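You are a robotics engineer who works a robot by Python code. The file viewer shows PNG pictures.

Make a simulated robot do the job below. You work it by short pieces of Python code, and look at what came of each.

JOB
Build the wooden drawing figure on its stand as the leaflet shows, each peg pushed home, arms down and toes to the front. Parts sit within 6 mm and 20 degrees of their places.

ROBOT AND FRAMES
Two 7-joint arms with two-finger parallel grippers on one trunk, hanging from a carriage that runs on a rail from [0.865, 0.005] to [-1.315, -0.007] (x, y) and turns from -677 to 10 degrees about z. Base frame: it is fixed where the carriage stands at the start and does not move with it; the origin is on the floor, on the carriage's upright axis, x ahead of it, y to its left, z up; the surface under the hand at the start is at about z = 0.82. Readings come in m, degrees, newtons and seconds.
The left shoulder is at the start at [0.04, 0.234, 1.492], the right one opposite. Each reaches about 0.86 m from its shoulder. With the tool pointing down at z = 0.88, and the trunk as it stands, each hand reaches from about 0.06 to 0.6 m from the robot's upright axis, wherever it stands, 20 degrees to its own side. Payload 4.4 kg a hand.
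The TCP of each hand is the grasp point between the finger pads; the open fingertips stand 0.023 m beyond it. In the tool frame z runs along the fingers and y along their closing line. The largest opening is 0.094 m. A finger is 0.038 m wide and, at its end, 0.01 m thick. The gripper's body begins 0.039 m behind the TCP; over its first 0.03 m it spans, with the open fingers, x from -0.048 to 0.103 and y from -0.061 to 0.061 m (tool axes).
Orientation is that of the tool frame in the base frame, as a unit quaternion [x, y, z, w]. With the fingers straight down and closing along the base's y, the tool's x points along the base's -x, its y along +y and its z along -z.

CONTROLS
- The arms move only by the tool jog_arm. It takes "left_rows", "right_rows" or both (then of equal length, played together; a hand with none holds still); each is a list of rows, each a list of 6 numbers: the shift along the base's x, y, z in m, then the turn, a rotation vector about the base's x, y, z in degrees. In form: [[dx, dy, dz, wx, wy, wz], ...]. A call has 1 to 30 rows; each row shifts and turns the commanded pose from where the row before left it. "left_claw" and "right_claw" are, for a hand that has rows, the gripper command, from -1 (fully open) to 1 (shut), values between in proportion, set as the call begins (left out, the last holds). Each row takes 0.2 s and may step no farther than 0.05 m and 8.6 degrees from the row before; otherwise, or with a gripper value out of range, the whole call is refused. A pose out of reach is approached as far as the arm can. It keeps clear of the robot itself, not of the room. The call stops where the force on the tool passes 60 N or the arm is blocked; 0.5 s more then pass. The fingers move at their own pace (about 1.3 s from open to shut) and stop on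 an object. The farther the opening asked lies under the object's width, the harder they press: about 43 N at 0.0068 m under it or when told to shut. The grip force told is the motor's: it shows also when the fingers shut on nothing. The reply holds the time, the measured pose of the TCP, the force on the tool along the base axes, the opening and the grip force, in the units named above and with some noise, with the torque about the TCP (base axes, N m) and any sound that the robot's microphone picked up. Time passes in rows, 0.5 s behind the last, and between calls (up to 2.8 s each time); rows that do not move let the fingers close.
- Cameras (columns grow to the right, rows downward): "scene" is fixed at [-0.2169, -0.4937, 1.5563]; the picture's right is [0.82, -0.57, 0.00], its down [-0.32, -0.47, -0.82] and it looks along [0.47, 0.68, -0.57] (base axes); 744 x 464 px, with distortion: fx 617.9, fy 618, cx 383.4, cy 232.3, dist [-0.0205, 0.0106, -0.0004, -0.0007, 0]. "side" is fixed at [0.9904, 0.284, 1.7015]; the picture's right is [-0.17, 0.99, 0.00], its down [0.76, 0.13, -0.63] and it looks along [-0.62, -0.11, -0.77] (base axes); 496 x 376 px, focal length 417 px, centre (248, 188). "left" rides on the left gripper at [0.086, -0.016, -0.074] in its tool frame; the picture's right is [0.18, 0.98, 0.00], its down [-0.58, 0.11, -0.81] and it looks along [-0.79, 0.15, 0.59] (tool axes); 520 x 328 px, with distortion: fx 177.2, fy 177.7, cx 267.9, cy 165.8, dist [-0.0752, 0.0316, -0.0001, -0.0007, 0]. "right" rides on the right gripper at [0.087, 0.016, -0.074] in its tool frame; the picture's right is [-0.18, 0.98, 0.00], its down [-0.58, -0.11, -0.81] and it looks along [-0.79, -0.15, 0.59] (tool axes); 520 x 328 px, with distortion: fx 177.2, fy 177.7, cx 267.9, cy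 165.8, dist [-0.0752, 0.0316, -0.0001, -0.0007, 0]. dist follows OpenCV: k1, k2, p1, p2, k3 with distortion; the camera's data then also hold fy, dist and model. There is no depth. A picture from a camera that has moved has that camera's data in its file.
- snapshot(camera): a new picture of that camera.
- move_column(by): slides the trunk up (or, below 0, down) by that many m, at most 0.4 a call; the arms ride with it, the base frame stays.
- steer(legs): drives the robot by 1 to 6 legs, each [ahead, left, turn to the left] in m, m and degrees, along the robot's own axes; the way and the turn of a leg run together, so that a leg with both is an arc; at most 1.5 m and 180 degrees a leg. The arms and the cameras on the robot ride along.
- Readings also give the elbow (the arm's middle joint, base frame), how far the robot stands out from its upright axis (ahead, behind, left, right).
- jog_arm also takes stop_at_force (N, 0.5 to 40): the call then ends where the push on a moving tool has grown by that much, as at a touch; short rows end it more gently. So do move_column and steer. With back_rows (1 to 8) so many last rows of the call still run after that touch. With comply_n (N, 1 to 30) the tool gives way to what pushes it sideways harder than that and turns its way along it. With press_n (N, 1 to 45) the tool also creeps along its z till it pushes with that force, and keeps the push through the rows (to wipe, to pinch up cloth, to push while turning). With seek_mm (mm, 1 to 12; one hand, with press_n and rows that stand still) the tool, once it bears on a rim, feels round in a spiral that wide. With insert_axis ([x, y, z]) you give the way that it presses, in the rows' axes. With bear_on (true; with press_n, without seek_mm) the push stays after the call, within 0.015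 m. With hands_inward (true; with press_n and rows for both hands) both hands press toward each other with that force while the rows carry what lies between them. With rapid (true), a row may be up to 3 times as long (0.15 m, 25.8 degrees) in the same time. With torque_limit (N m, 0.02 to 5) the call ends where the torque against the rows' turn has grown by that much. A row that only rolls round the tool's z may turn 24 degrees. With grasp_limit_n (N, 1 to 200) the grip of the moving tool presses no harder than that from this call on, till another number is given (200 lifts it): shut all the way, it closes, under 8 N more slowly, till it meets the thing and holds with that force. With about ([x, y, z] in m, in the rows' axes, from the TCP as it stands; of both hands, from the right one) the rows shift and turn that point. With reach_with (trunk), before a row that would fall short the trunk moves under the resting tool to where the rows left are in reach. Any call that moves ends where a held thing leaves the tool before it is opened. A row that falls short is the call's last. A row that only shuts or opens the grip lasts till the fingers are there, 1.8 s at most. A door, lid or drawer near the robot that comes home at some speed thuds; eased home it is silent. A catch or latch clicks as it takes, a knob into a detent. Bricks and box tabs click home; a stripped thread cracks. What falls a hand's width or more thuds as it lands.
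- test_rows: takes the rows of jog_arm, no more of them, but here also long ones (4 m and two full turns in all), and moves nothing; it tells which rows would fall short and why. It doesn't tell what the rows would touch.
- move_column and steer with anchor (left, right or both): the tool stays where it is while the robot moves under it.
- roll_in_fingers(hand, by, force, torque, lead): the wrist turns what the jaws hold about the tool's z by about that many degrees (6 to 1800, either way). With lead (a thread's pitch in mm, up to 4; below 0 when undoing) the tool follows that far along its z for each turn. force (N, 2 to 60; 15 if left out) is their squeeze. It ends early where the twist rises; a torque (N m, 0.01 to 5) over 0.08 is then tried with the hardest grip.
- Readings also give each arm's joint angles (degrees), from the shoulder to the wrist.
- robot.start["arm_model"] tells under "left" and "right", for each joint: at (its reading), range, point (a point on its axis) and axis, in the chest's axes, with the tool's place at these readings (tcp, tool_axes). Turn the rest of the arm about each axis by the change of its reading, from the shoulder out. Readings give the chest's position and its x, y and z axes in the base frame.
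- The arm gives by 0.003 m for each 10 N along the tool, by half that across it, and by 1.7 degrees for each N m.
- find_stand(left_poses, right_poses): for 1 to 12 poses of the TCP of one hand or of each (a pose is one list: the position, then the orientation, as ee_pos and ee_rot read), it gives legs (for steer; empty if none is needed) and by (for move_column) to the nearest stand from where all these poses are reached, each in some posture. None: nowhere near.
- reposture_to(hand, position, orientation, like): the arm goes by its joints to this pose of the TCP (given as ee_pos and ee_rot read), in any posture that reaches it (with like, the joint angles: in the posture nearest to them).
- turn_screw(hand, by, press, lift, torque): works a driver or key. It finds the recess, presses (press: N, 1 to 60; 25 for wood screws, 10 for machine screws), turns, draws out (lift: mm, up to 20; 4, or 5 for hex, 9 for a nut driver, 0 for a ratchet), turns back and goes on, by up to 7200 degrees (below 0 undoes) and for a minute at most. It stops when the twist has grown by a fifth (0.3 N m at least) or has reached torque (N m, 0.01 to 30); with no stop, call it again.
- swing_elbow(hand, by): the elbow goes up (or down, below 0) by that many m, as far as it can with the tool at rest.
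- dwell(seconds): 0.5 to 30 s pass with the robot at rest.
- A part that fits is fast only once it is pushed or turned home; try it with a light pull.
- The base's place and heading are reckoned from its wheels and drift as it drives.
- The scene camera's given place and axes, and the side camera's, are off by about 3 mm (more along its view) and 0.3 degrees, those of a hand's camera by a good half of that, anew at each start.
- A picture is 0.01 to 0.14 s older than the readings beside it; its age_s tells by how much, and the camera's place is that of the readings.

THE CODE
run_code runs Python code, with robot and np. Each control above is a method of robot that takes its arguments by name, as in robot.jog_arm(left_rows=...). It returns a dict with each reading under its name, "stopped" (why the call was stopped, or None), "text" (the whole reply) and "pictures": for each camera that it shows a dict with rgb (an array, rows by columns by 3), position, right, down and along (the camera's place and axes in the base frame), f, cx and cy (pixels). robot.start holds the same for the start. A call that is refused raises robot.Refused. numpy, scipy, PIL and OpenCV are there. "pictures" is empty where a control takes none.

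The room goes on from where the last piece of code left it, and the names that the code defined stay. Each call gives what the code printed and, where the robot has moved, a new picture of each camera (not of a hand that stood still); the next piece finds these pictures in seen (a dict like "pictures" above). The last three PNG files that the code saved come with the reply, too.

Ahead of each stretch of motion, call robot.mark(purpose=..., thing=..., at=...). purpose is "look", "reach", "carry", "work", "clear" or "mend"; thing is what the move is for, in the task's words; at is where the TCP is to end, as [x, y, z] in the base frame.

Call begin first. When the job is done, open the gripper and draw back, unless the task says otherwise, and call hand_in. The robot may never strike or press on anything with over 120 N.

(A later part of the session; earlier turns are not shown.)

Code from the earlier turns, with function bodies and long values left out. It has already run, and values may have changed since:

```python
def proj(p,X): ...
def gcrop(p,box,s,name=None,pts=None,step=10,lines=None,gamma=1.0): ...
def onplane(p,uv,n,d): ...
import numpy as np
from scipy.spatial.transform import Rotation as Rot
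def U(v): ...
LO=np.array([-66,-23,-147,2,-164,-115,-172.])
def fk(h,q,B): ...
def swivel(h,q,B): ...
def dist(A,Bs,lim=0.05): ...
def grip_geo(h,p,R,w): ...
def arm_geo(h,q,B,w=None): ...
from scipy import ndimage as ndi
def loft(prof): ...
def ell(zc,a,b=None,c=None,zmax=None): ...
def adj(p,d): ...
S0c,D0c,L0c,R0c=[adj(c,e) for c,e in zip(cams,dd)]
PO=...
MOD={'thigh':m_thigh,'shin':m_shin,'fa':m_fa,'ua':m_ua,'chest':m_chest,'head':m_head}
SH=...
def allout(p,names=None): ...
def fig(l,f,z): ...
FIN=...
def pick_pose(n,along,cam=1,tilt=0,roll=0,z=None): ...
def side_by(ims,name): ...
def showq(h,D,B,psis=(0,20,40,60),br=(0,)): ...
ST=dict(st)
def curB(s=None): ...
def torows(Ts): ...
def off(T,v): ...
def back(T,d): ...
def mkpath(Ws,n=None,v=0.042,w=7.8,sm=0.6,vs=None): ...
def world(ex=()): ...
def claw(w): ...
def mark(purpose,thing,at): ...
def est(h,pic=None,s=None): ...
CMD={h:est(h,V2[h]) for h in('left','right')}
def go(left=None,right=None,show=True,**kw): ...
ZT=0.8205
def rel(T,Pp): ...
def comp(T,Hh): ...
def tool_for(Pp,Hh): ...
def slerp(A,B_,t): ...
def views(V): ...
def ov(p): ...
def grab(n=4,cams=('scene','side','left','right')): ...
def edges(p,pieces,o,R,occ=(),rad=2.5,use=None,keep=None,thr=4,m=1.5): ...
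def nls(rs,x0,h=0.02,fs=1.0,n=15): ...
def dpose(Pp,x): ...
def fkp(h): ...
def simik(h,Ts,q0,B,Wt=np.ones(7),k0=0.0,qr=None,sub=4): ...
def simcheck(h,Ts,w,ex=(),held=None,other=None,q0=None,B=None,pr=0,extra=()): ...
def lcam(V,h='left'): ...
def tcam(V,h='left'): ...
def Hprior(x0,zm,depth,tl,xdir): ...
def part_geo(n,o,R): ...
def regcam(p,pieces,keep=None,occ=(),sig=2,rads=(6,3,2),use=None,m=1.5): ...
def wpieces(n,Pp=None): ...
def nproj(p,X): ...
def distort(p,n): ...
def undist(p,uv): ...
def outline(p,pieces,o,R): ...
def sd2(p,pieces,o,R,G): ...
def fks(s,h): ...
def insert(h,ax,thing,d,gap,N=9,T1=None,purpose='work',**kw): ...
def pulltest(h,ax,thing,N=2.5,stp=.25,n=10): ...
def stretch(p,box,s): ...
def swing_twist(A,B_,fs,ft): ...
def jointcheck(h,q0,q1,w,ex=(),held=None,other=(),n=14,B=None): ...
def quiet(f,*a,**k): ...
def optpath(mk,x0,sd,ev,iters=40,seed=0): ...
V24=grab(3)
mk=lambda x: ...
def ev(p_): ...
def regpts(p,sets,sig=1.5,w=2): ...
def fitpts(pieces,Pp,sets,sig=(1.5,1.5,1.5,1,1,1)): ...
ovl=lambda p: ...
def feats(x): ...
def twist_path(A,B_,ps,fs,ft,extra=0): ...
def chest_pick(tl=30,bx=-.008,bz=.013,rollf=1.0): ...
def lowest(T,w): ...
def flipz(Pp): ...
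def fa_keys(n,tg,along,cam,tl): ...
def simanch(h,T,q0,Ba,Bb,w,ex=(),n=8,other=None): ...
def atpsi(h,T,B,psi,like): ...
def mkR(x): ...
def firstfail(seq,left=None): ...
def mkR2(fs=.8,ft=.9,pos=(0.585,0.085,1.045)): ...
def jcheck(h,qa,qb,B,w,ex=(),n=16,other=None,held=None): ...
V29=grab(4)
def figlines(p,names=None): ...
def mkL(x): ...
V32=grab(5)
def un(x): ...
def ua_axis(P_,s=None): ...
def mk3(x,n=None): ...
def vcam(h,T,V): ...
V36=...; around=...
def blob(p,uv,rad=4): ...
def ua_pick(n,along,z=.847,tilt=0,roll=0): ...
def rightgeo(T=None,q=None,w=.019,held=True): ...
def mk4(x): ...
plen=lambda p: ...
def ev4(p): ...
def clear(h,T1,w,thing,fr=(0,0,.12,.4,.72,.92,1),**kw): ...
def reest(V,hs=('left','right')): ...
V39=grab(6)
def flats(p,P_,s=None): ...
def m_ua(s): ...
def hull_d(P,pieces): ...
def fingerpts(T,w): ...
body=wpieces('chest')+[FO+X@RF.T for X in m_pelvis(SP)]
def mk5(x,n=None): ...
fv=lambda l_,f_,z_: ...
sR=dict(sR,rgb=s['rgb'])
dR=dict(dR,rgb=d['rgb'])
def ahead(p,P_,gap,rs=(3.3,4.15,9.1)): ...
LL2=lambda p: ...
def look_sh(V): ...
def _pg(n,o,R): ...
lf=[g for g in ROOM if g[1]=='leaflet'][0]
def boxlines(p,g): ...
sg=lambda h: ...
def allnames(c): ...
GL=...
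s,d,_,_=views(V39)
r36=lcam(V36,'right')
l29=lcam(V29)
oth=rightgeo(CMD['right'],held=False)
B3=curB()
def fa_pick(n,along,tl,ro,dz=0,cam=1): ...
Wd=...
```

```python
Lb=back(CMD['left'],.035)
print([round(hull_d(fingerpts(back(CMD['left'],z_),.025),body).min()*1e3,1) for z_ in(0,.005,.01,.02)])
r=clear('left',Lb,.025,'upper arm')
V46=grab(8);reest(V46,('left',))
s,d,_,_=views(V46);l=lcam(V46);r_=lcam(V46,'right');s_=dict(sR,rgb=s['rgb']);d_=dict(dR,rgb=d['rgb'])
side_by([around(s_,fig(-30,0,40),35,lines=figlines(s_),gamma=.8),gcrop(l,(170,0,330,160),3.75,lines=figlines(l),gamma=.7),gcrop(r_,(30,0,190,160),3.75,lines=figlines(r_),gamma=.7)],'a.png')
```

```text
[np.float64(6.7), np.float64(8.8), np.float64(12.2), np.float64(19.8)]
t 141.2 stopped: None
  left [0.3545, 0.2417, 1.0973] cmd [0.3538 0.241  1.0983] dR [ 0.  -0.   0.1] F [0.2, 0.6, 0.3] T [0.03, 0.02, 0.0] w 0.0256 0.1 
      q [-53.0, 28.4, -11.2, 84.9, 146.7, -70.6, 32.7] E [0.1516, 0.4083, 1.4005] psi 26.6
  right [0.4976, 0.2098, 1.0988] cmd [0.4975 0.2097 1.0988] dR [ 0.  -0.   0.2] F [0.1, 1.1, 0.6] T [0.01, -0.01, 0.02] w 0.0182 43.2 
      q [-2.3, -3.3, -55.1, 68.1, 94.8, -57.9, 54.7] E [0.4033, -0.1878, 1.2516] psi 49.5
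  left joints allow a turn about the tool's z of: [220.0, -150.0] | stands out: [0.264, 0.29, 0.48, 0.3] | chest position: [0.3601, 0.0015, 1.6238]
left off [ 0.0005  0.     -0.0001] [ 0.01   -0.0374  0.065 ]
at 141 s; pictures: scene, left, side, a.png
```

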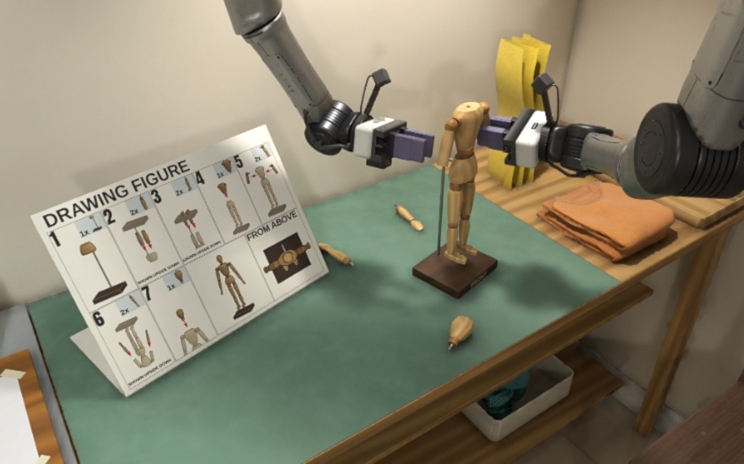

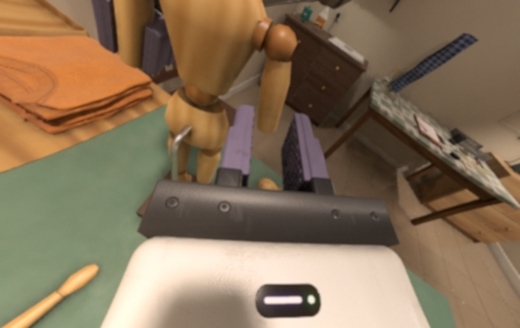

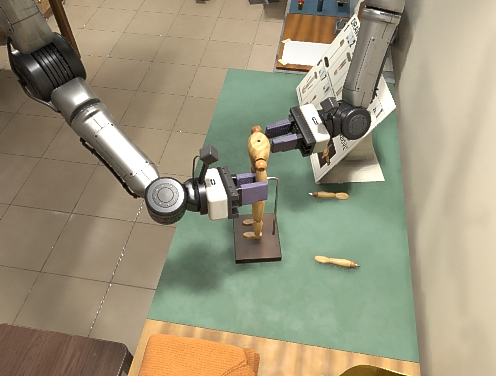

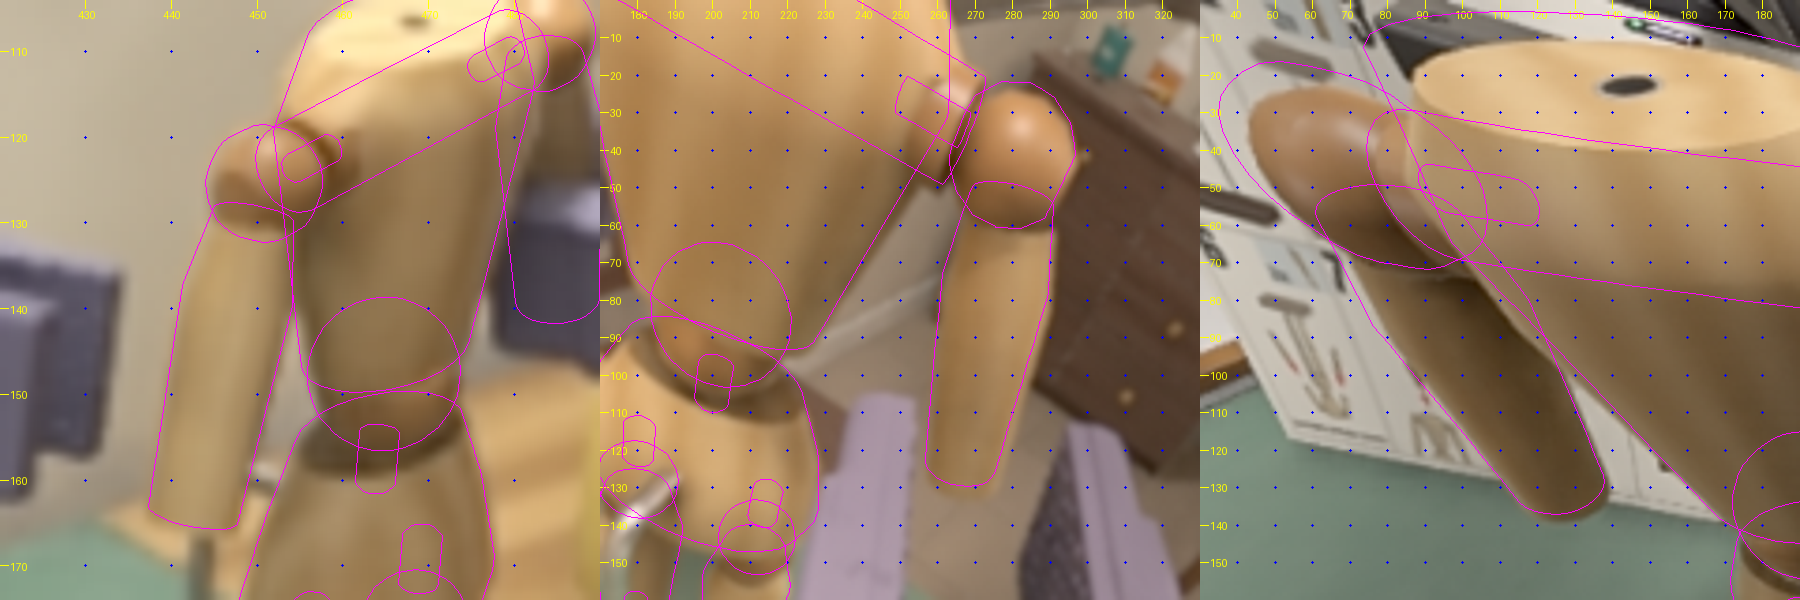

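```python
Lb=CMD['left'];TFg=fa_pick('faA',45,0,-5);side_=U(np.r_[TFg[1][:2,1],0]);side_*=np.sign(side_[0])
TFo=off(TFg,side_*.007+[0,0,.0006]);TFh=off(TFo,side_*.002+[0,0,.02])
HF=rel(TFg,PO['faA']);TFi=tool_for(FIN['faL'],HF);axL=FIN['faL'][1][:,2];TFpre=off(TFi,-axL*.018)
showq('left',{'hover':TFh,'pick':TFo,'pre':TFpre,'out':back(TFpre,.03)},B3,psis=(10,30,50,70))
def mk6(x):
    Ws,tw=twist_path(Lb[1],TFh[1],[np.array((0.335,0.285,1.02))+x[:3]*1e-3,np.array((0.31,0.335,.935))+x[3:6]*1e-3,TFh[0]+side_*.008+[0,0,.018]],np.array([.35,.7,1])+np.r_[x[6:8],0]/100,np.array([.35,.7,1])+np.r_[x[8:10],0]/100,0)
    Ws=[(W[0],Rot.from_rotvec(np.radians(x[10:13])*f_).as_matrix()@W[1]) for W,f_ in zip(Ws,(1,1,0))]
    return mkpath([Lb]+Ws+[TFh],vs=[.04,.04,.04,.016])
for x in([0]*13,[0]*10+[0,10,0],[0]*10+[0,20,0],[0]*10+[0,20,-10]):
    p=mk6(np.array(x,float));q6_,_=simcheck('left',p,.04,other=oth,pr=3)
```

```text
hover     |  -41   17   -1   65   27  -30   85 y0.34 |  -39   26  -19   65   23  -25  107 y0.40 |  -33   35  -39   65   15  -21  134 y0.44 |  -23   42  -63   65    1  -19  167 y0.47
pick      |  -37   16   -2   58   29  -27   82 y0.34 |  -35   25  -21   58   26  -22  104 y0.39 |  -30   33  -41   58   17  -18  132 y0.42 |  -21   38  -64   58    1  -16  167 y0.45
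pre       |   -4    8   -6   67   33 -130   22 y0.29 |   -1   18  -24   67   55 -122   33 y0.34 |    4   26  -44   67   74 -111   38 y0.38 |   14   32  -66   67   91 -100   40 y0.41
out       |    0    8   -6   65   33 -132   22 y0.29 |    2   18  -24   65   56 -124   33 y0.34 |    8   26  -44   65   75 -114   38 y0.39 |   17   32  -66   65   92 -102   39 y0.41
left n 16 step 0.023 7.5 err 0.0009 maxdq 36 minmargin 4 min|q6| 7 qend [  -1   43 -107   66  160   23   39] psi 103 
    grip (0.0124, 'tip', 'faA', 16) arm (0.0176, 'elbow', 'wall', 11) part (9,) other (0.0762, 'tip', 'tip', 0)
[[ -53   28  -11   85  147  -71   33]
 [ -54   30  -10   85  140  -59   31]
 [ -53   33  -12   85  130  -40   33]
 [ -47   39  -25   81  115  -18   45]
 [  -9   51  -92   77  139   18   51]
 [   0   44 -108   67  160   24   38]]
left n 16 step 0.023 7.5 err 0.0009 maxdq 35 minmargin 12 min|q6| 4 qend [-37  32 -29  66  20 -23 120] psi 40 
    grip (0.0124, 'tip', 'faA', 16) arm (0.0074, 'elbow', 'wall', 10) part (9,) other (0.0762, 'tip', 'tip', 0)
[[-53  28 -11  85 147 -71  33]
 [-54  32 -12  86 140 -57  36]
 [-52  38 -18  88 129 -36  46]
 [-41  47 -39  84 110 -16  65]
 [-38  41 -37  78  42 -20 118]
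 [-38  32 -29  67  20 -24 121]]
left n 17 step 0.023 7.5 err 0.0009 maxdq 22 minmargin 12 min|q6| 16 qend [-34  35 -39  66  16 -22 133] psi 49 
    grip (0.0124, 'tip', 'faA', 17) arm (0.0026, 'elbow', 'wall', 10) part (9,) other (0.0762, 'tip', 'tip', 0)
[[-53  28 -11  85 147 -71  33]
 [-54  33 -13  87 141 -57  39]
 [-51  42 -22  90 130 -36  55]
 [-37  51 -44  87 109 -20  78]
 [-28  49 -54  80  55 -19 125]
 [-35  38 -38  71  17 -24 134]]
left n 17 step 0.023 7.5 err 0.0009 maxdq 17 minmargin 13 min|q6| 23 qend [-36  33 -34  66  18 -23 126] psi 44 
    grip (0.0124, 'tip', 'faA', 17) arm (0.0054, 'elbow', 'wall', 9) part (9,) other (0.0762, 'tip', 'tip', 0)
[[-53  28 -11  85 147 -71  33]
 [-53  34 -14  87 139 -59  39]
 [-48  44 -24  90 126 -42  55]
 [-37  50 -41  87 103 -28  76]
 [-30  48 -50  81  61 -25 110]
 [-37  36 -33  71  20 -25 127]]
at 141 s; pictures: none, as the robot has not moved
```

```python
def jway(h,qa,qb,B,ts): return [(lambda f:(f['p'],f['R']))(fk(h,np.array(qa)*(1-t)+np.array(qb)*t,B)) for t in ts]
def pert(W,x): return W[0]+np.array(x[:3])*1e-3,Rot.from_rotvec(np.radians(x[3:6])).as_matrix()@W[1]
def detail(h,p,w,q0=None,ex=(),other=None,held=None):
    B=curB();qs=simik(h,p,ST[h+'_joint angles'] if q0 is None else q0,B,sub=2);Wd=world(ex)+(other or [])
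    ca=[dist(arm_geo(h,q,B),Wd,.06)[0] for q in qs];cg=[dist(grip_geo(h,*T,w)+(part_geo(held[0],*comp(T,held[1])) if held else []),Wd)[0] for T in p]
    err=max(np.linalg.norm(fk(h,q,B)['p']-T[0]) for q,T in zip(qs[1:],p[1:]))
    return qs,np.array(ca),np.array(cg),err
qn=np.array(ST['left_joint angles']);W0=jway('left',qn,atpsi('left',TFh,B3,25,np.array([-39,26,-19,65,23,-25,107])),B3,(.33,.66));print([W[0] for W in W0],[W[1][:,2] for W in W0])
def mk6(x): return mkpath([Lb,pert(W0[0],x[:6]),pert(W0[1],x[6:12]),off(TFh,side_*.008+[0,0,.018]),TFh],vs=[.04,.04,.04,.016])
def ev6(p):
    qs,ca,cg,err=detail('left',p,.04,other=oth)
    return min(ca.min(),.035)+min(cg[3:-3].min(),.025)-.03*plen(p)-.0004*len(p)-.002*max(0,24-np.abs(qs[:,5]).min())-.002*max(0,9-(qs-LO).min())-err-.0003*max(0,swivel('left',qs[-1],B3)-35)
x6=optpath(mk6,np.zeros(12),np.array([10,10,10,5,5,5]*2),ev6,iters=150)
p6=mk6(x6);q6_,_=simcheck('left',p6,.04,other=oth,pr=2);print(plen(p6),np.linalg.norm(p6[-1][0]-p6[0][0]));print(detail('left',p6,.04,other=oth)[1:])
```

```text
[array([0.2873, 0.2443, 0.9912]), array([0.2553, 0.3106, 0.9099])] [array([ 0.0465, -0.8605, -0.5073]), array([-0.1914, -0.4585, -0.8678])]
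opt [  8.29   19.196   7.096 -18.125 -17.022 -12.134  42.37   23.236  -8.006  -3.641 -10.674 -22.957] 0.043264759655649916
left n 18 step 0.026 7.8 err 0.0009 maxdq 16 minmargin 13 min|q6| 26 qend [-39  27 -19  66  24 -26 107] psi 30 
    grip (0.0124, 'tip', 'faA', 18) arm (0.045, 'wrist', 'leaflet', 3) part (9,) other (0.0762, 'tip', 'tip', 0)
[[-53  28 -11  85 147 -71  33]
 [-49  31 -14  80 141 -72  31]
 [-42  33 -21  70 131 -74  28]
 [-37  34 -25  65 121 -70  27]
 [-37  36 -27  69 112 -56  32]
 [-36  39 -32  71 100 -42  43]
 [-33  40 -38  71  79 -30  64]
 [-37  37 -32  73  50 -26  92]
 [-41  29 -19  71  25 -28 107]
 [-39  27 -19  66  24 -26 107]]
0.3045077230003285 0.2809768736457689
(array([0.06  , 0.06  , 0.0519, 0.045 , 0.0478, 0.0483, 0.0519, 0.0582, 0.06  , 0.0594, 0.0552, 0.0523, 0.0511, 0.0518, 0.06  , 0.06  , 0.06  , 0.0594, 0.0563]), array([0.0264, 0.0287, 0.032 , 0.0405, 0.05  , 0.05  , 0.05  , 0.05  , 0.05  , 0.05  , 0.05  , 0.0469, 0.0409, 0.0359, 0.0316, 0.0262, 0.0211, 0.0154, 0.0124]), np.float64(8.654340231044469e-09))
at 141 s; pictures: none, as the robot has not moved
```

```python
t=robot.test_rows(left_rows=torows(p6))['text'];print(t)
if t.startswith('every'):
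    mark('reach','forearm',TFo[0]);r=go(left=p6,left_claw=claw(.040))
    V47=grab(8);reest(V47,('left',))
    s,d,_,_=views(V47);l=lcam(V47)
    gg=[g for g in grip_geo('left',*CMD['left'],.04) if g[1] in('rail','body')]
    side_by([gcrop(d,(295,140,375,215),8,lines=boxlines(d,lf)+sum([boxlines(d,g) for g in gg],[])),gcrop(s,(290,170,370,275),6,lines=boxlines(s,lf)+sum([boxlines(s,g) for g in gg],[])),gcrop(l,(210,10,330,190),4,lines=allout(l,['faA']),gamma=.7)],'a.png')
    gcrop(l,(0,0,520,328),2.5,'b.png',lines=boxlines(l,lf)[0:]+sum([boxlines(l,g) for g in gg],[]),step=0)
```

```text
every row is in reach
t 145.3 stopped: None
  left [0.28, 0.3838, 0.8672] cmd [0.2806 0.3832 0.8673] dR [-0.2 -0.2  0.5] F [-0.5, -0.7, -0.2] T [0.0, 0.03, 0.04] w 0.0403 0.1 
      q [-39.1, 26.9, -19.7, 65.1, 24.3, -24.9, 107.6] E [0.2051, 0.3968, 1.3436] psi 30.1
  right [0.4976, 0.2098, 1.0988] cmd [0.4975 0.2097 1.0988] dR [-0.  0.  0.] F [1.4, 0.4, 0.6] T [0.01, -0.05, 0.01] w 0.0182 42.8 
      q [-2.4, -3.3, -55.1, 68.1, 94.8, -57.9, 54.6] E [0.4036, -0.1838, 1.2526] psi 49.5
  left joints allow a turn about the tool's z of: [360.0, -140.0] | stands out: [0.264, 0.232, 0.469, 0.3] | chest position: [0.3601, 0.0014, 1.6237]
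left off [-0.001  -0.0001 -0.0006] [-0.1492 -0.1746  0.4863]
at 145 s; pictures: scene, left, side, a.png, b.png
```

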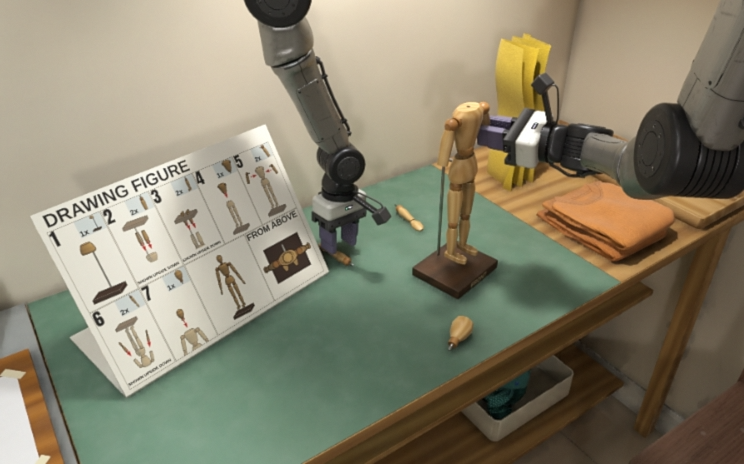

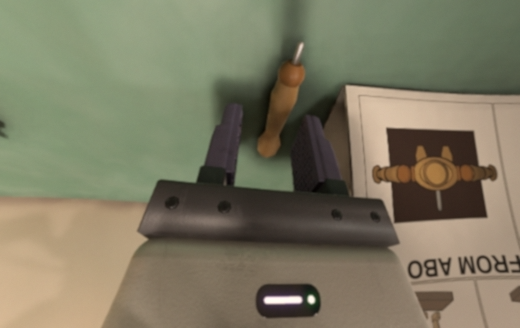

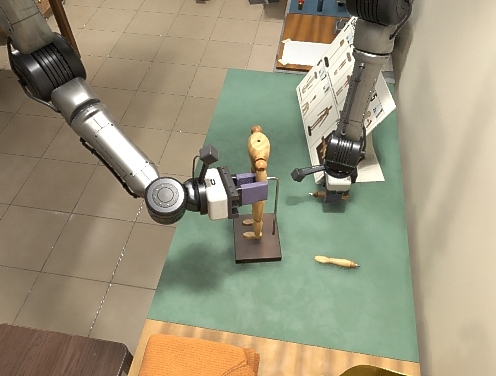

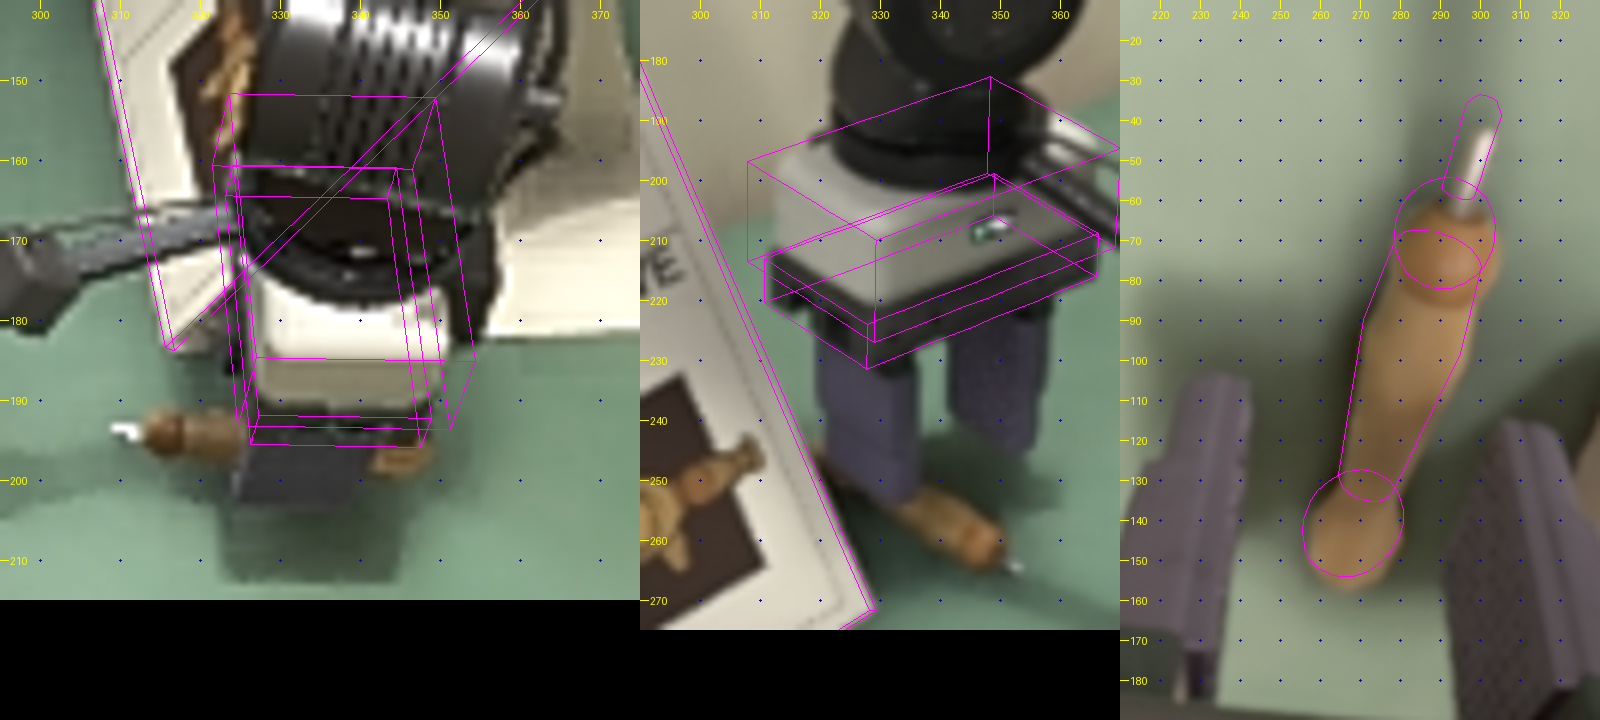

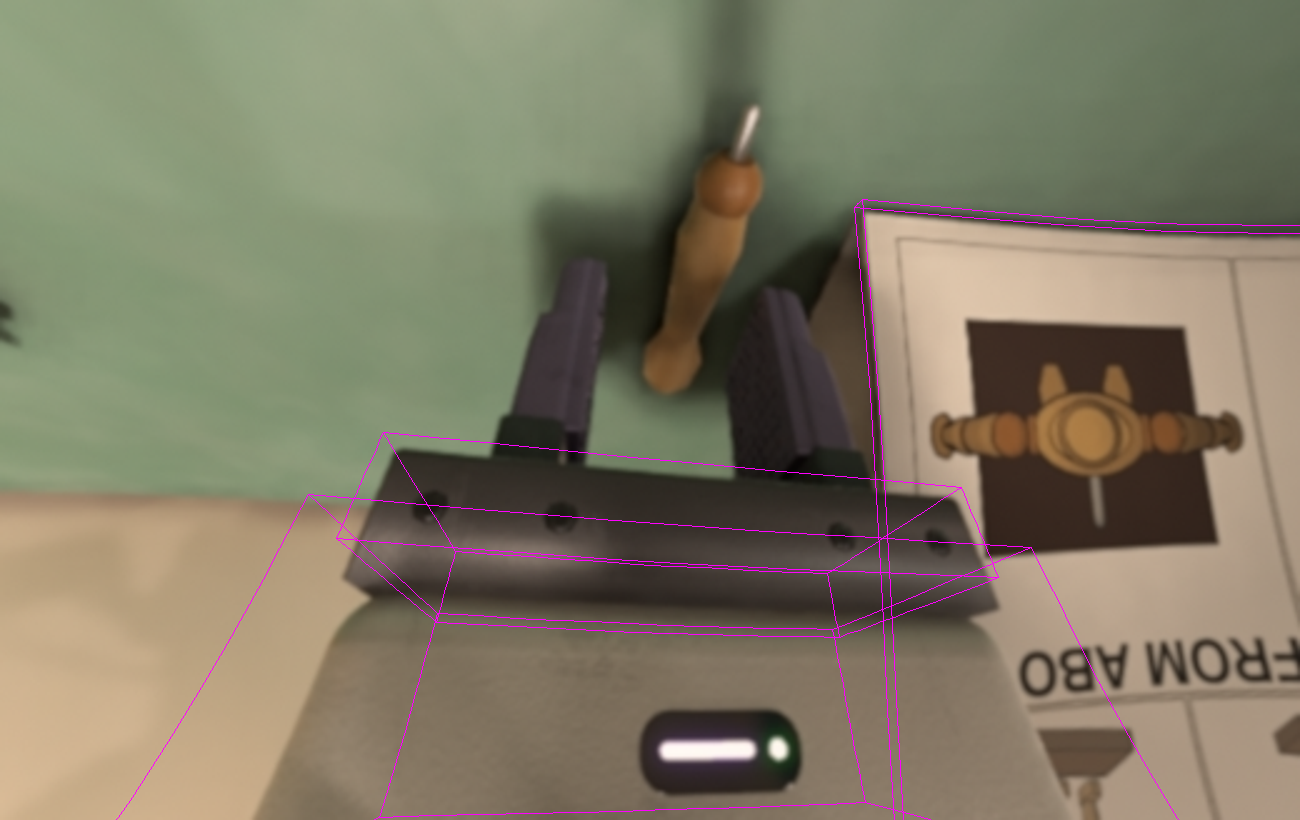

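```python
V47b=grab(14,('left',));l=dict(l,rgb=V47b['left']['rgb'])
# rectify the 'from above' panel
c_,R_,h_=lf[2:5];X0=onplane(l,(435,173),R_[:,2],R_[:,2]@c_+.002);uu,vv=np.meshgrid(np.linspace(-.05,.05,900),np.linspace(.035,-.035,630))
UV=proj(l,(X0+uu[...,None]*R_[:,0]+vv[...,None]*R_[:,1]).reshape(-1,3)).reshape(630,900,2)
rect=np.stack([ndi.map_coordinates(l['rgb'][...,k].astype(float),[UV[...,1]-.5,UV[...,0]-.5],order=3) for k in range(3)],-1)
side_by([gcrop(rect,(0,0,900,630),1,step=50,gamma=.7),gcrop(l,(245,28,320,165),7,gamma=.6,step=5)],'a.png')
```

```text
at 145 s; pictures: a.png
```

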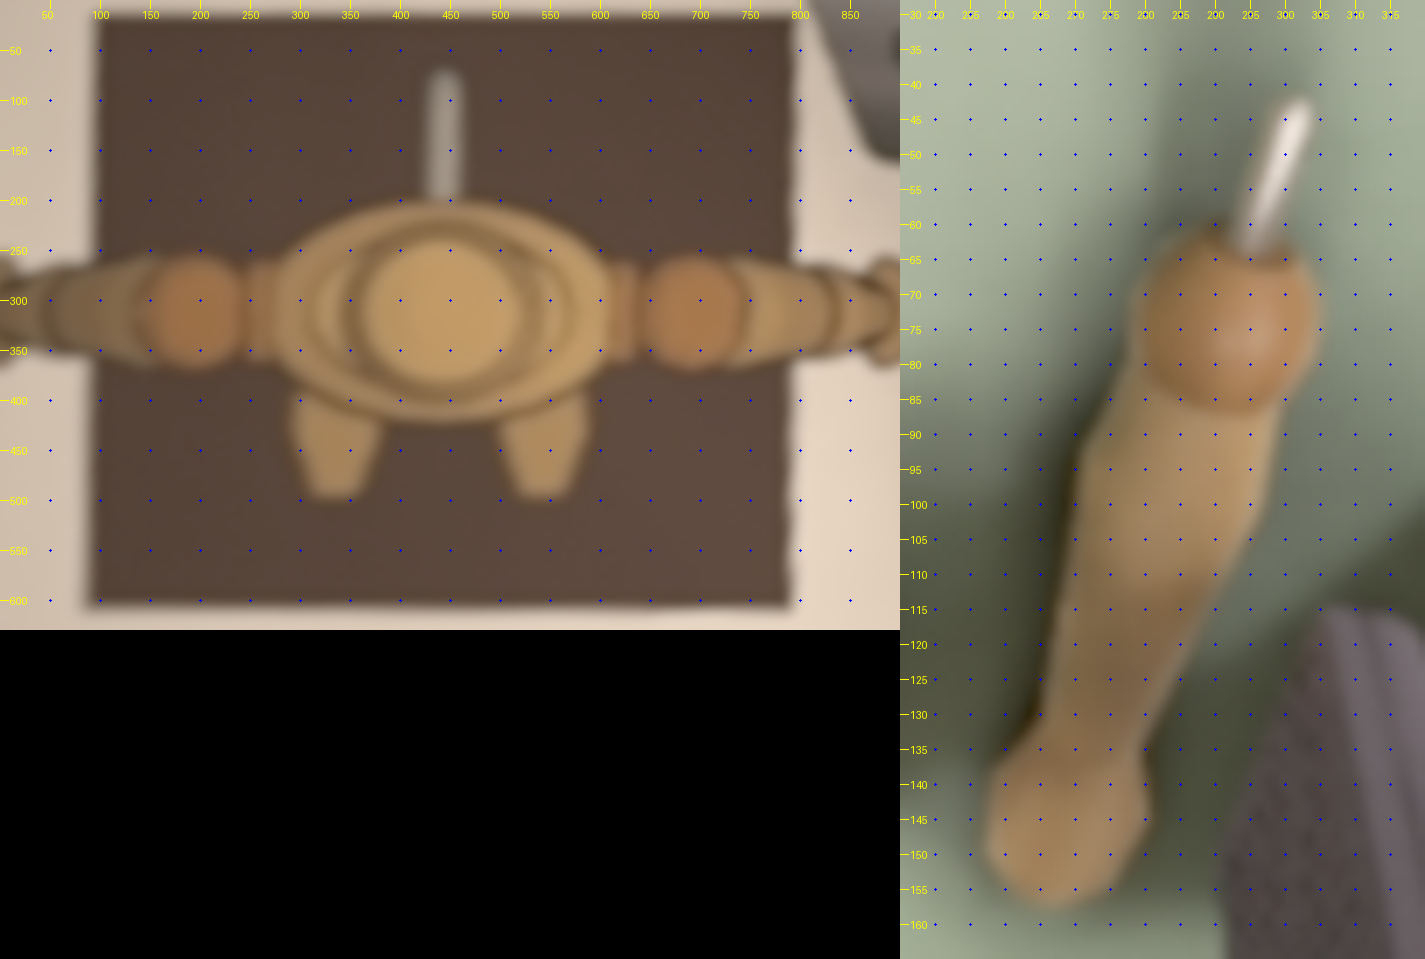

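```python
def m_fa(s):
    rb,zc,r0,rm,zm,r1,L,Le,hw,ht,zh,we,pl_,pr=s; z0=-(zc+rb*0.45)
    return [loft([(0,pr),(pl_,pr)]),ell(-zc,rb,zmax=0),loft([(z0,r0),(-zm,rm),(-L,r1)]),loft([(-L,ht*.9,r1),(-zh,ht,hw),(-(Le-7),ht*.8,hw*.88),(-Le,ht*.5,we)])]
MOD['fa']=m_fa;s0=np.array([8.2,7.1,7,9,25,6.3,62,96,10.5,4.8,75,5,11.8,2.2]);SH['fa']=s0
pF=np.array([(279,70),(278.3,76),(283,63.5),(302,66.5),(305.3,74),(303.5,80),(275.5,85),(271,93),(269.3,104),(267.3,117),(265.5,130),(299.3,87),(297,100),(292,111),(286,123),(280,133),(258.3,139),(257.3,149),(261,155.5),(267,157.3),(274,155),(280.5,145),(301.3,41.5)])
fcs=[l,S0c,D0c,lcam(V29),lcam(V24),lcam(V32),lcam(V46),views(V47)[1]]
ims=[]
for p in fcs[3:7]:
    L=allout(p,['faB']);A=np.vstack(L);H_,W_=p['rgb'].shape[:2];lo=np.maximum(A.min(0)-8,0);hi=np.minimum(A.max(0)+8,[W_,H_]);bx=[int(v) for v in(*lo,*hi)];ims.append(gcrop(p,bx,min(880/(bx[2]-bx[0]),700/(bx[3]-bx[1])),lines=L,gamma=.7))
side_by(ims[:2],'a.png');side_by(ims[2:],'b.png')
```

```text
at 145 s; pictures: a.png, b.png
```

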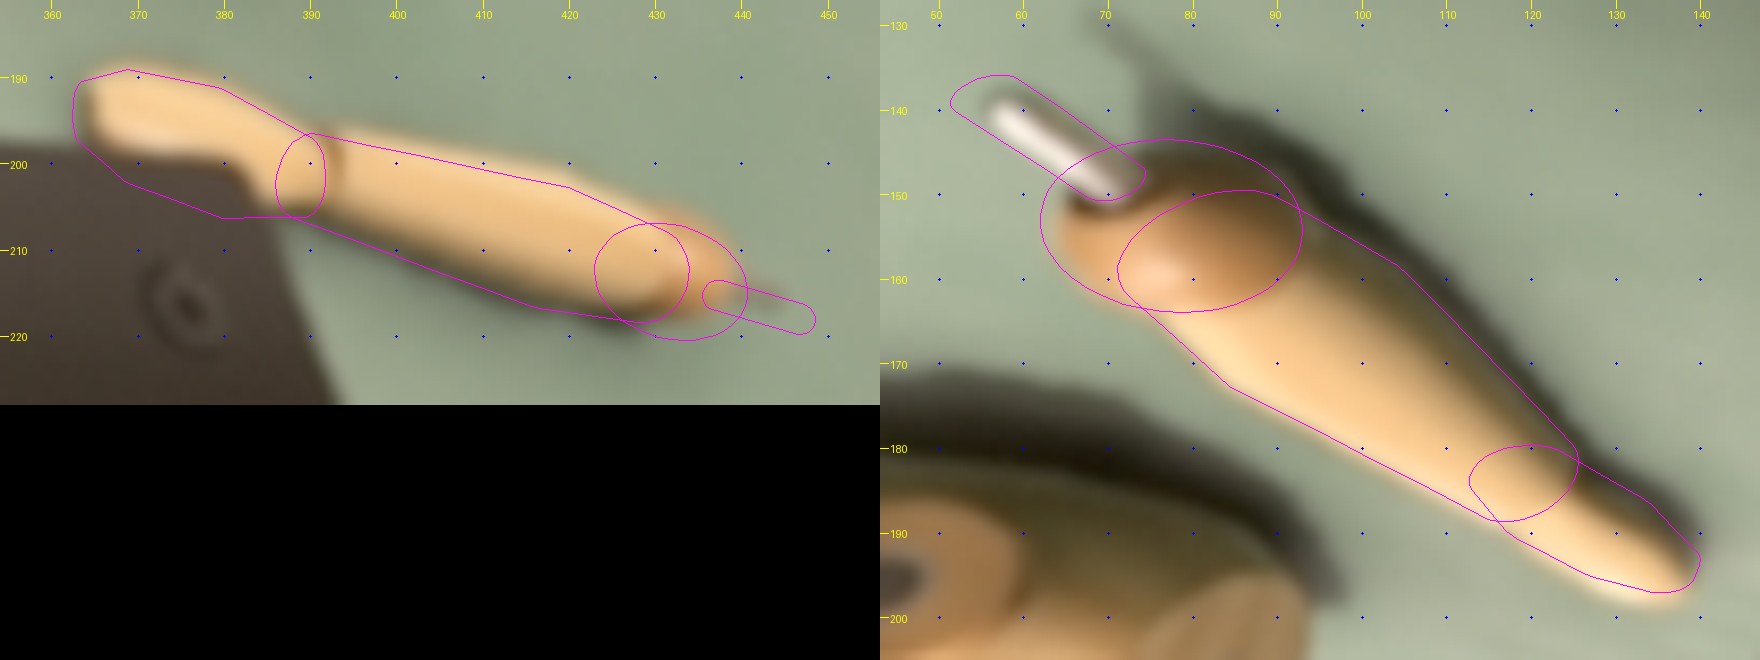

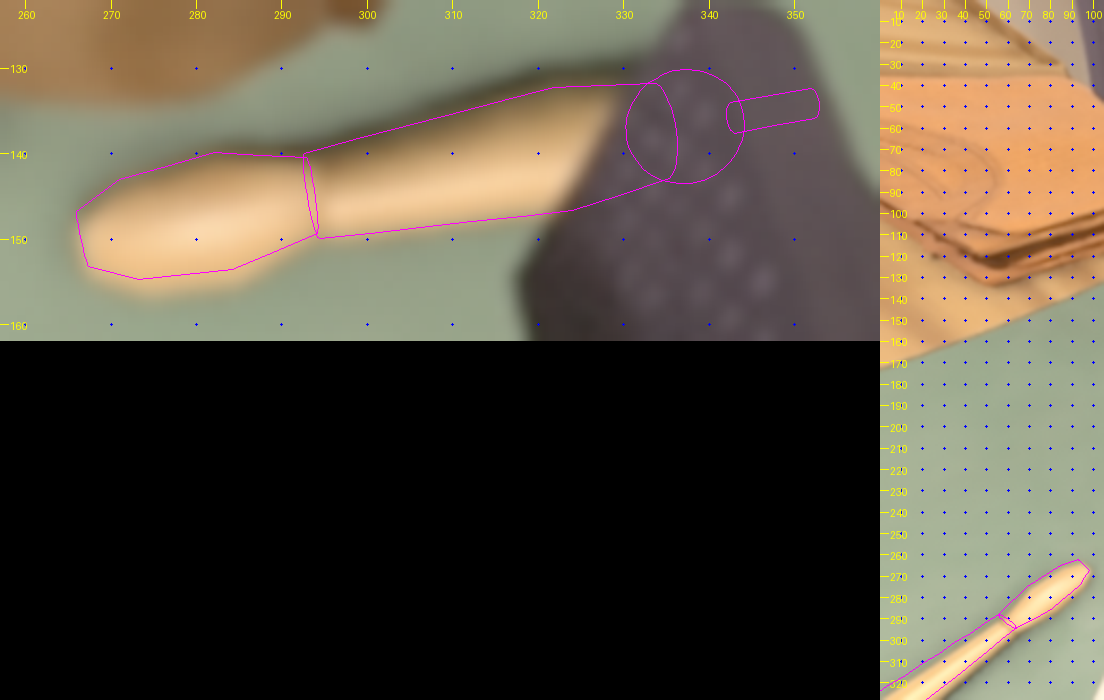

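```python
pF24=np.array([(64.8,155),(68,160.5),(74,164),(84,173.5),(100,181.5),(114,189),(124,196),(133,199),(138.5,197),(80,146),(90,150),(104,159.5),(115,170.5),(124,180),(56.2,138),(60,144.5),(65,148),(63,139.3),(68,143)])
PF={n:PO[n] for n in('faA','faB')};PF['faA']=off(PF['faA'],[0,.002,0])
xx=np.zeros(26+3*len(fcs))
def un(x): return s0+x[12:26],{'faA':dpose(PF['faA'],x[:6]),'faB':dpose(PF['faB'],x[6:12])},[adj(p,np.r_[x[26+3*i:29+3*i]*1e-3,0,0,0]) for i,p in enumerate(fcs)]
for rad in(3,1.8):
    sh_,Ps,cm=un(xx);pcf=m_fa(sh_);OB=[('faA',0,pF,2.5),('faB',4,pF24,1.5)]
    for n,i,kp in(('faA',1,lambda u,v:u>326),('faA',2,None),('faA',3,None),('faB',1,None),('faB',2,None),('faB',3,lambda u,v:(u>388)|(v<195)),('faB',5,lambda u,v:u<318),('faB',6,None),('faB',7,None)):
        OB.append((n,i,edges(cm[i],pcf,*Ps[n],rad=rad,use=[1,2,3],keep=kp),.8))
    def rs(x):
        sh_,Ps,cm=un(x);pcf=m_fa(sh_);r=[(sd2(cm[i],pcf,*Ps[n],e)-(.15 if w<1 else 0))*w for n,i,e,w in OB if len(e)]
        for P_ in Ps.values():
            W=[P_[0]+X@P_[1].T for X in pcf];r.append((np.array([W[2][:,2].min(),W[3][:,2].min()])-ZT)*1e3/.4)
        return np.r_[np.concatenate(r),x[:12]/4,x[12:26]/np.array([.7,.7,.7,.7,3,.7,3,3,1,1,3,1.5,1.5,.4]),x[26:]/1.2]
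    rr=nls(rs,xx,n=15);xx=rr.x
sh_,Ps,cm=un(xx);print(sh_,xx[:12],xx[26:].reshape(-1,3))
for P_ in Ps.values(): print(P_[0],P_[1].T)
side_by([gcrop(cm[0],(245,28,320,165),6,gamma=.6,step=5,lines=outline(cm[0],m_fa(sh_),*Ps['faA'])),gcrop(cm[4],(45,128,150,205),8,gamma=.6,step=5,lines=outline(cm[4],m_fa(sh_),*Ps['faB']))],'a.png')
```

```text
[ 7.5788  7.1158  6.5834  8.189  23.1548  5.2322 61.3376 93.762   9.5233  3.9216 71.743   3.2671 10.591   1.9276] [ -0.4059   0.2173   1.4905  -1.6159   2.118    0.1617  -1.3528  -1.5042  -1.6903  -2.5421 -11.158    0.2348] [[-2.1562  2.5032 -7.8734]
 [-0.4088 -0.1566 -0.3803]
 [ 0.1465 -0.0273 -0.0491]
 [ 2.1179 -2.2205 -0.599 ]
 [-1.1527 -0.1885 -1.7207]
 [-1.0809  0.2459 -0.4781]
 [ 2.992   0.2408  0.1543]
 [ 1.4013  0.0004 -0.4553]]
[0.2759 0.3395 0.8323] [[ 0.149   0.1217  0.9813]
 [-0.9781 -0.1278  0.1644]
 [ 0.1454 -0.9843  0.1   ]]
[0.4739 0.4496 0.8298] [[-0.2409 -0.0358  0.9699]
 [ 0.9686 -0.0717  0.238 ]
 [ 0.061   0.9968  0.052 ]]
at 145 s; pictures: a.png
```

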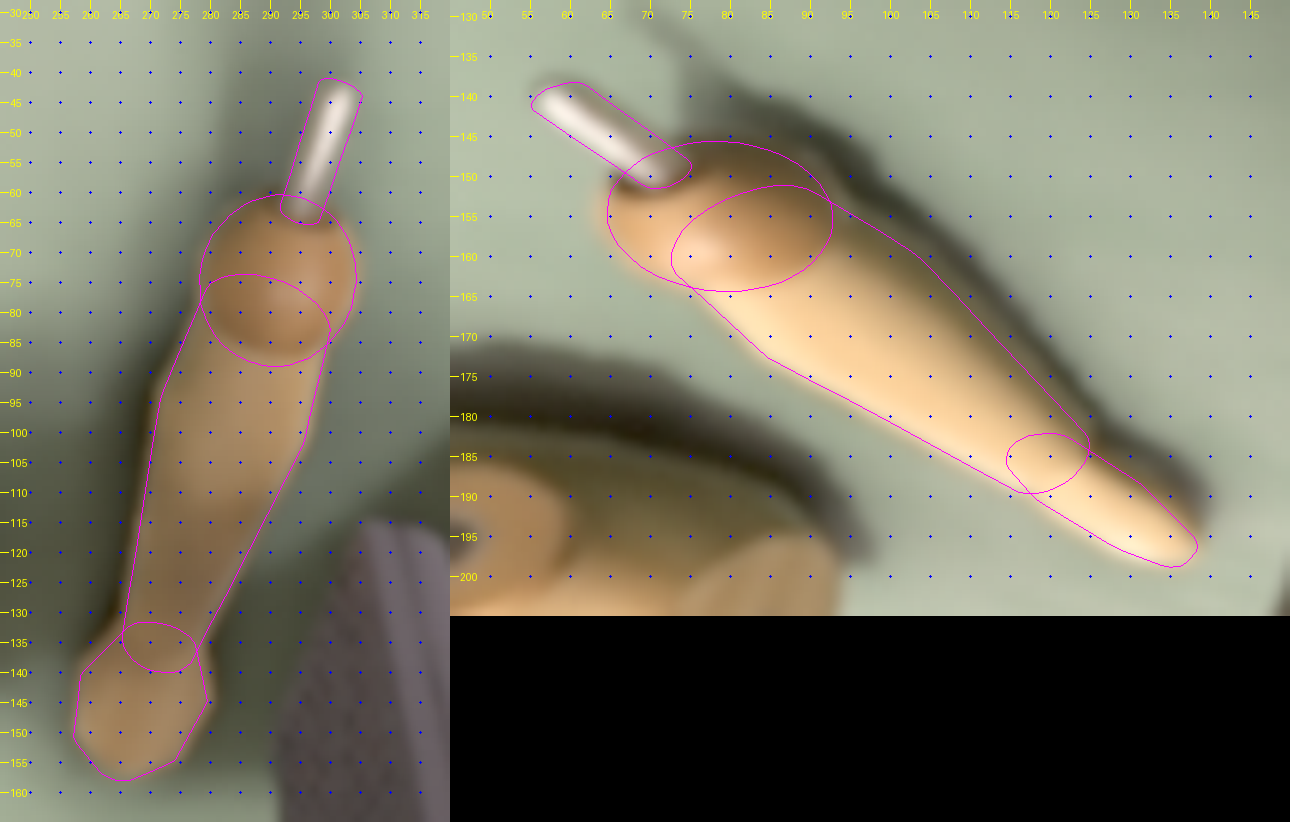

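```python
def rs(x):
    sh_,Ps,cm=un(x);pcf=m_fa(sh_);r=[(sd2(cm[i],pcf,*Ps[n],e)+(.3 if w<1 else 0))*(w if w>1 else .35) for n,i,e,w in OB if len(e)]
    for P_ in Ps.values():
        W=[P_[0]+X@P_[1].T for X in pcf];r.append((np.array([W[2][:,2].min(),W[3][:,2].min()])-ZT)*1e3/.3)
    return np.r_[np.concatenate(r),x[:12]/3,x[12:26]/np.array([.7,.7,.7,.7,3,.7,3,3,1,1,3,1.5,1.5,.4]),x[26:]/0.9]
rr=nls(rs,np.zeros(len(xx)),n=20,fs=6);xx=rr.x
sh_,Ps,cm=un(xx);print(sh_,xx[:12],xx[26:].reshape(-1,3))
for P_ in Ps.values(): print(P_[0],P_[1].T)
side_by([gcrop(cm[0],(245,28,320,165),6,gamma=.6,step=5,lines=outline(cm[0],m_fa(sh_),*Ps['faA'])),gcrop(cm[4],(45,128,150,205),8,gamma=.6,step=5,lines=outline(cm[4],m_fa(sh_),*Ps['faB'])),gcrop(cm[2],(303,185,365,272),9,gamma=.7,step=5,lines=sum([outline(cm[2],m_fa(sh_),*P_) for P_ in Ps.values()],[]))],'a.png')
```

```text
[ 8.1038  7.5603  6.8888  9.2457 24.4087  5.9082 61.922  93.9888 10.5311  5.9092 73.5776  4.5039 11.1466  1.9546] [-1.0315 -0.0267  0.8203  0.1423  1.8352 -0.3135 -2.2495 -1.5359 -0.5828 -1.4545 -0.1325  1.0544] [[-0.2144  0.0235 -1.6803]
 [-0.3338  0.0274 -0.2551]
 [-0.4364  0.0465  0.2637]
 [ 0.3416 -0.6476 -0.5383]
 [-0.5825  0.7843  0.298 ]
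 [-0.7161  0.0762 -0.6553]
 [ 2.1201 -0.2012  0.6344]
 [ 0.2272  0.0134 -0.1158]]
[0.2753 0.3393 0.8317] [[ 0.145   0.0904  0.9853]
 [-0.98   -0.1241  0.1556]
 [ 0.1363 -0.9881  0.0706]]
[0.473  0.4496 0.8309] [[-0.0502 -0.0546  0.9972]
 [ 0.9969 -0.0625  0.0468]
 [ 0.0598  0.9966  0.0576]]
at 145 s; pictures: a.png
```

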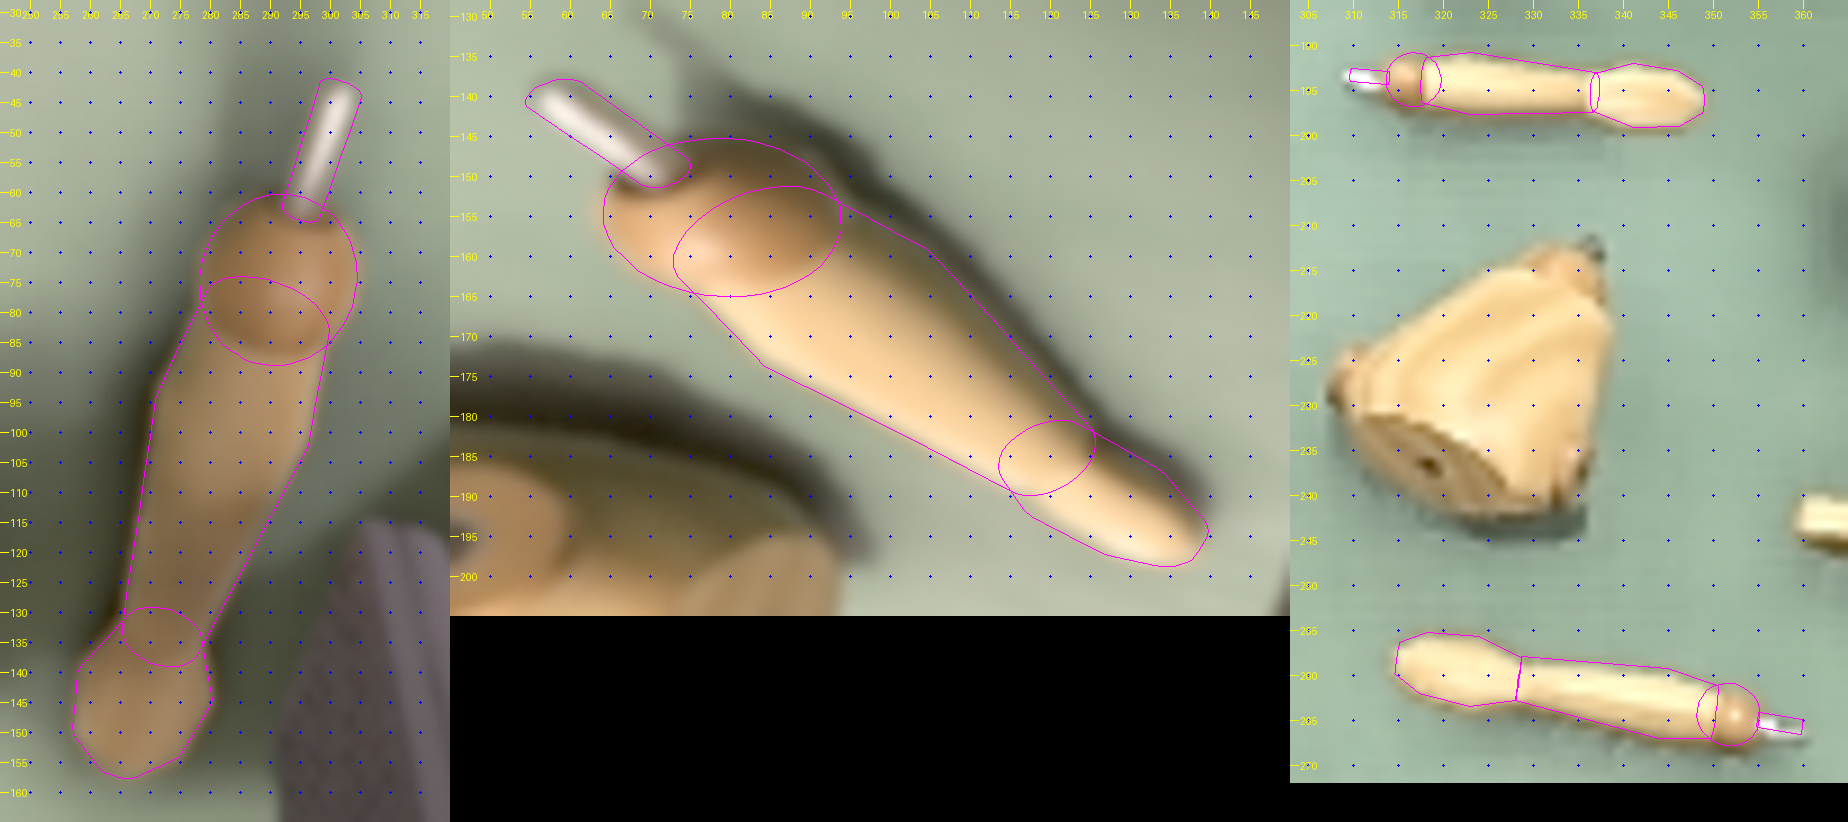

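```python
SH['fa']=sh_;PO.update(Ps)
TFg=fa_pick('faA',44.5,0,-5);TFo=off(TFg,side_*.006);TFo=off(TFo,[0,0,.0018-lowest(TFo,.04)])
print(TFo[0],dist(grip_geo('left',*TFo,.04),world(('faA',))),dist(grip_geo('left',*TFo,.04),part_geo('faA',*PO['faA'])));H_=rel(TFo,PO['faA']);print((H_[0]-H_[1][:,2]*.0255)*1e3)
Ta=CMD['left'];p=[Ta]+[(np.r_[Ta[0][:2]+(TFo[0]-Ta[0])[:2]*min(1,f_*1.6),Ta[0][2]+(TFo[0]-Ta[0])[2]*f_],slerp(Ta[1],TFo[1],min(1,f_*1.6))) for f_ in(.25,.6,.88,1)]
mark('reach','forearm',TFo[0]);r=go(left=p)
V48=grab(6);print(est('left',V48['left'])[0],fkp('left'));l=lcam(V48);s,d,_,_=views(V48)
side_by([gcrop(l,(200,10,345,190),5,lines=allout(l,['faA']),gamma=.7),gcrop(s,(295,190,370,280),9)],'a.png')
```

```text
[0.2767 0.3843 0.8478] (0.0086, 'body', 'leaflet') (0.005, 'tip', 'faA')
[18.9715  5.9961 18.5525]
t 146.4 stopped: None
  left [0.2781, 0.3853, 0.8485] cmd [0.2767 0.3843 0.8478] dR [ 0.2  0.2 -0.3] F [0.4, -0.4, -0.9] T [-0.01, -0.01, 0.02] w 0.0403 0.0 
      q [-35.6, 25.8, -21.9, 58.5, 26.1, -22.2, 105.0] E [0.221, 0.3881, 1.3297] psi 30.8
  right [0.4976, 0.2098, 1.0988] cmd [0.4975 0.2097 1.0988] dR [-0.  0.  0.] F [1.8, -0.3, 0.0] T [0.02, -0.07, -0.01] w 0.0182 42.8 
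      q [-2.4, -3.3, -55.1, 68.1, 94.8, -57.9, 54.7] E [0.4036, -0.1838, 1.2526] psi 49.5
  left joints allow a turn about the tool's z of: [360.0, -160.0] | stands out: [0.264, 0.215, 0.462, 0.3] | chest position: [0.3601, 0.0014, 1.6237]
[0.2777 0.3853 0.848 ] [0.2765 0.3844 0.8476]
at 146 s; pictures: scene, left, side, a.png
```

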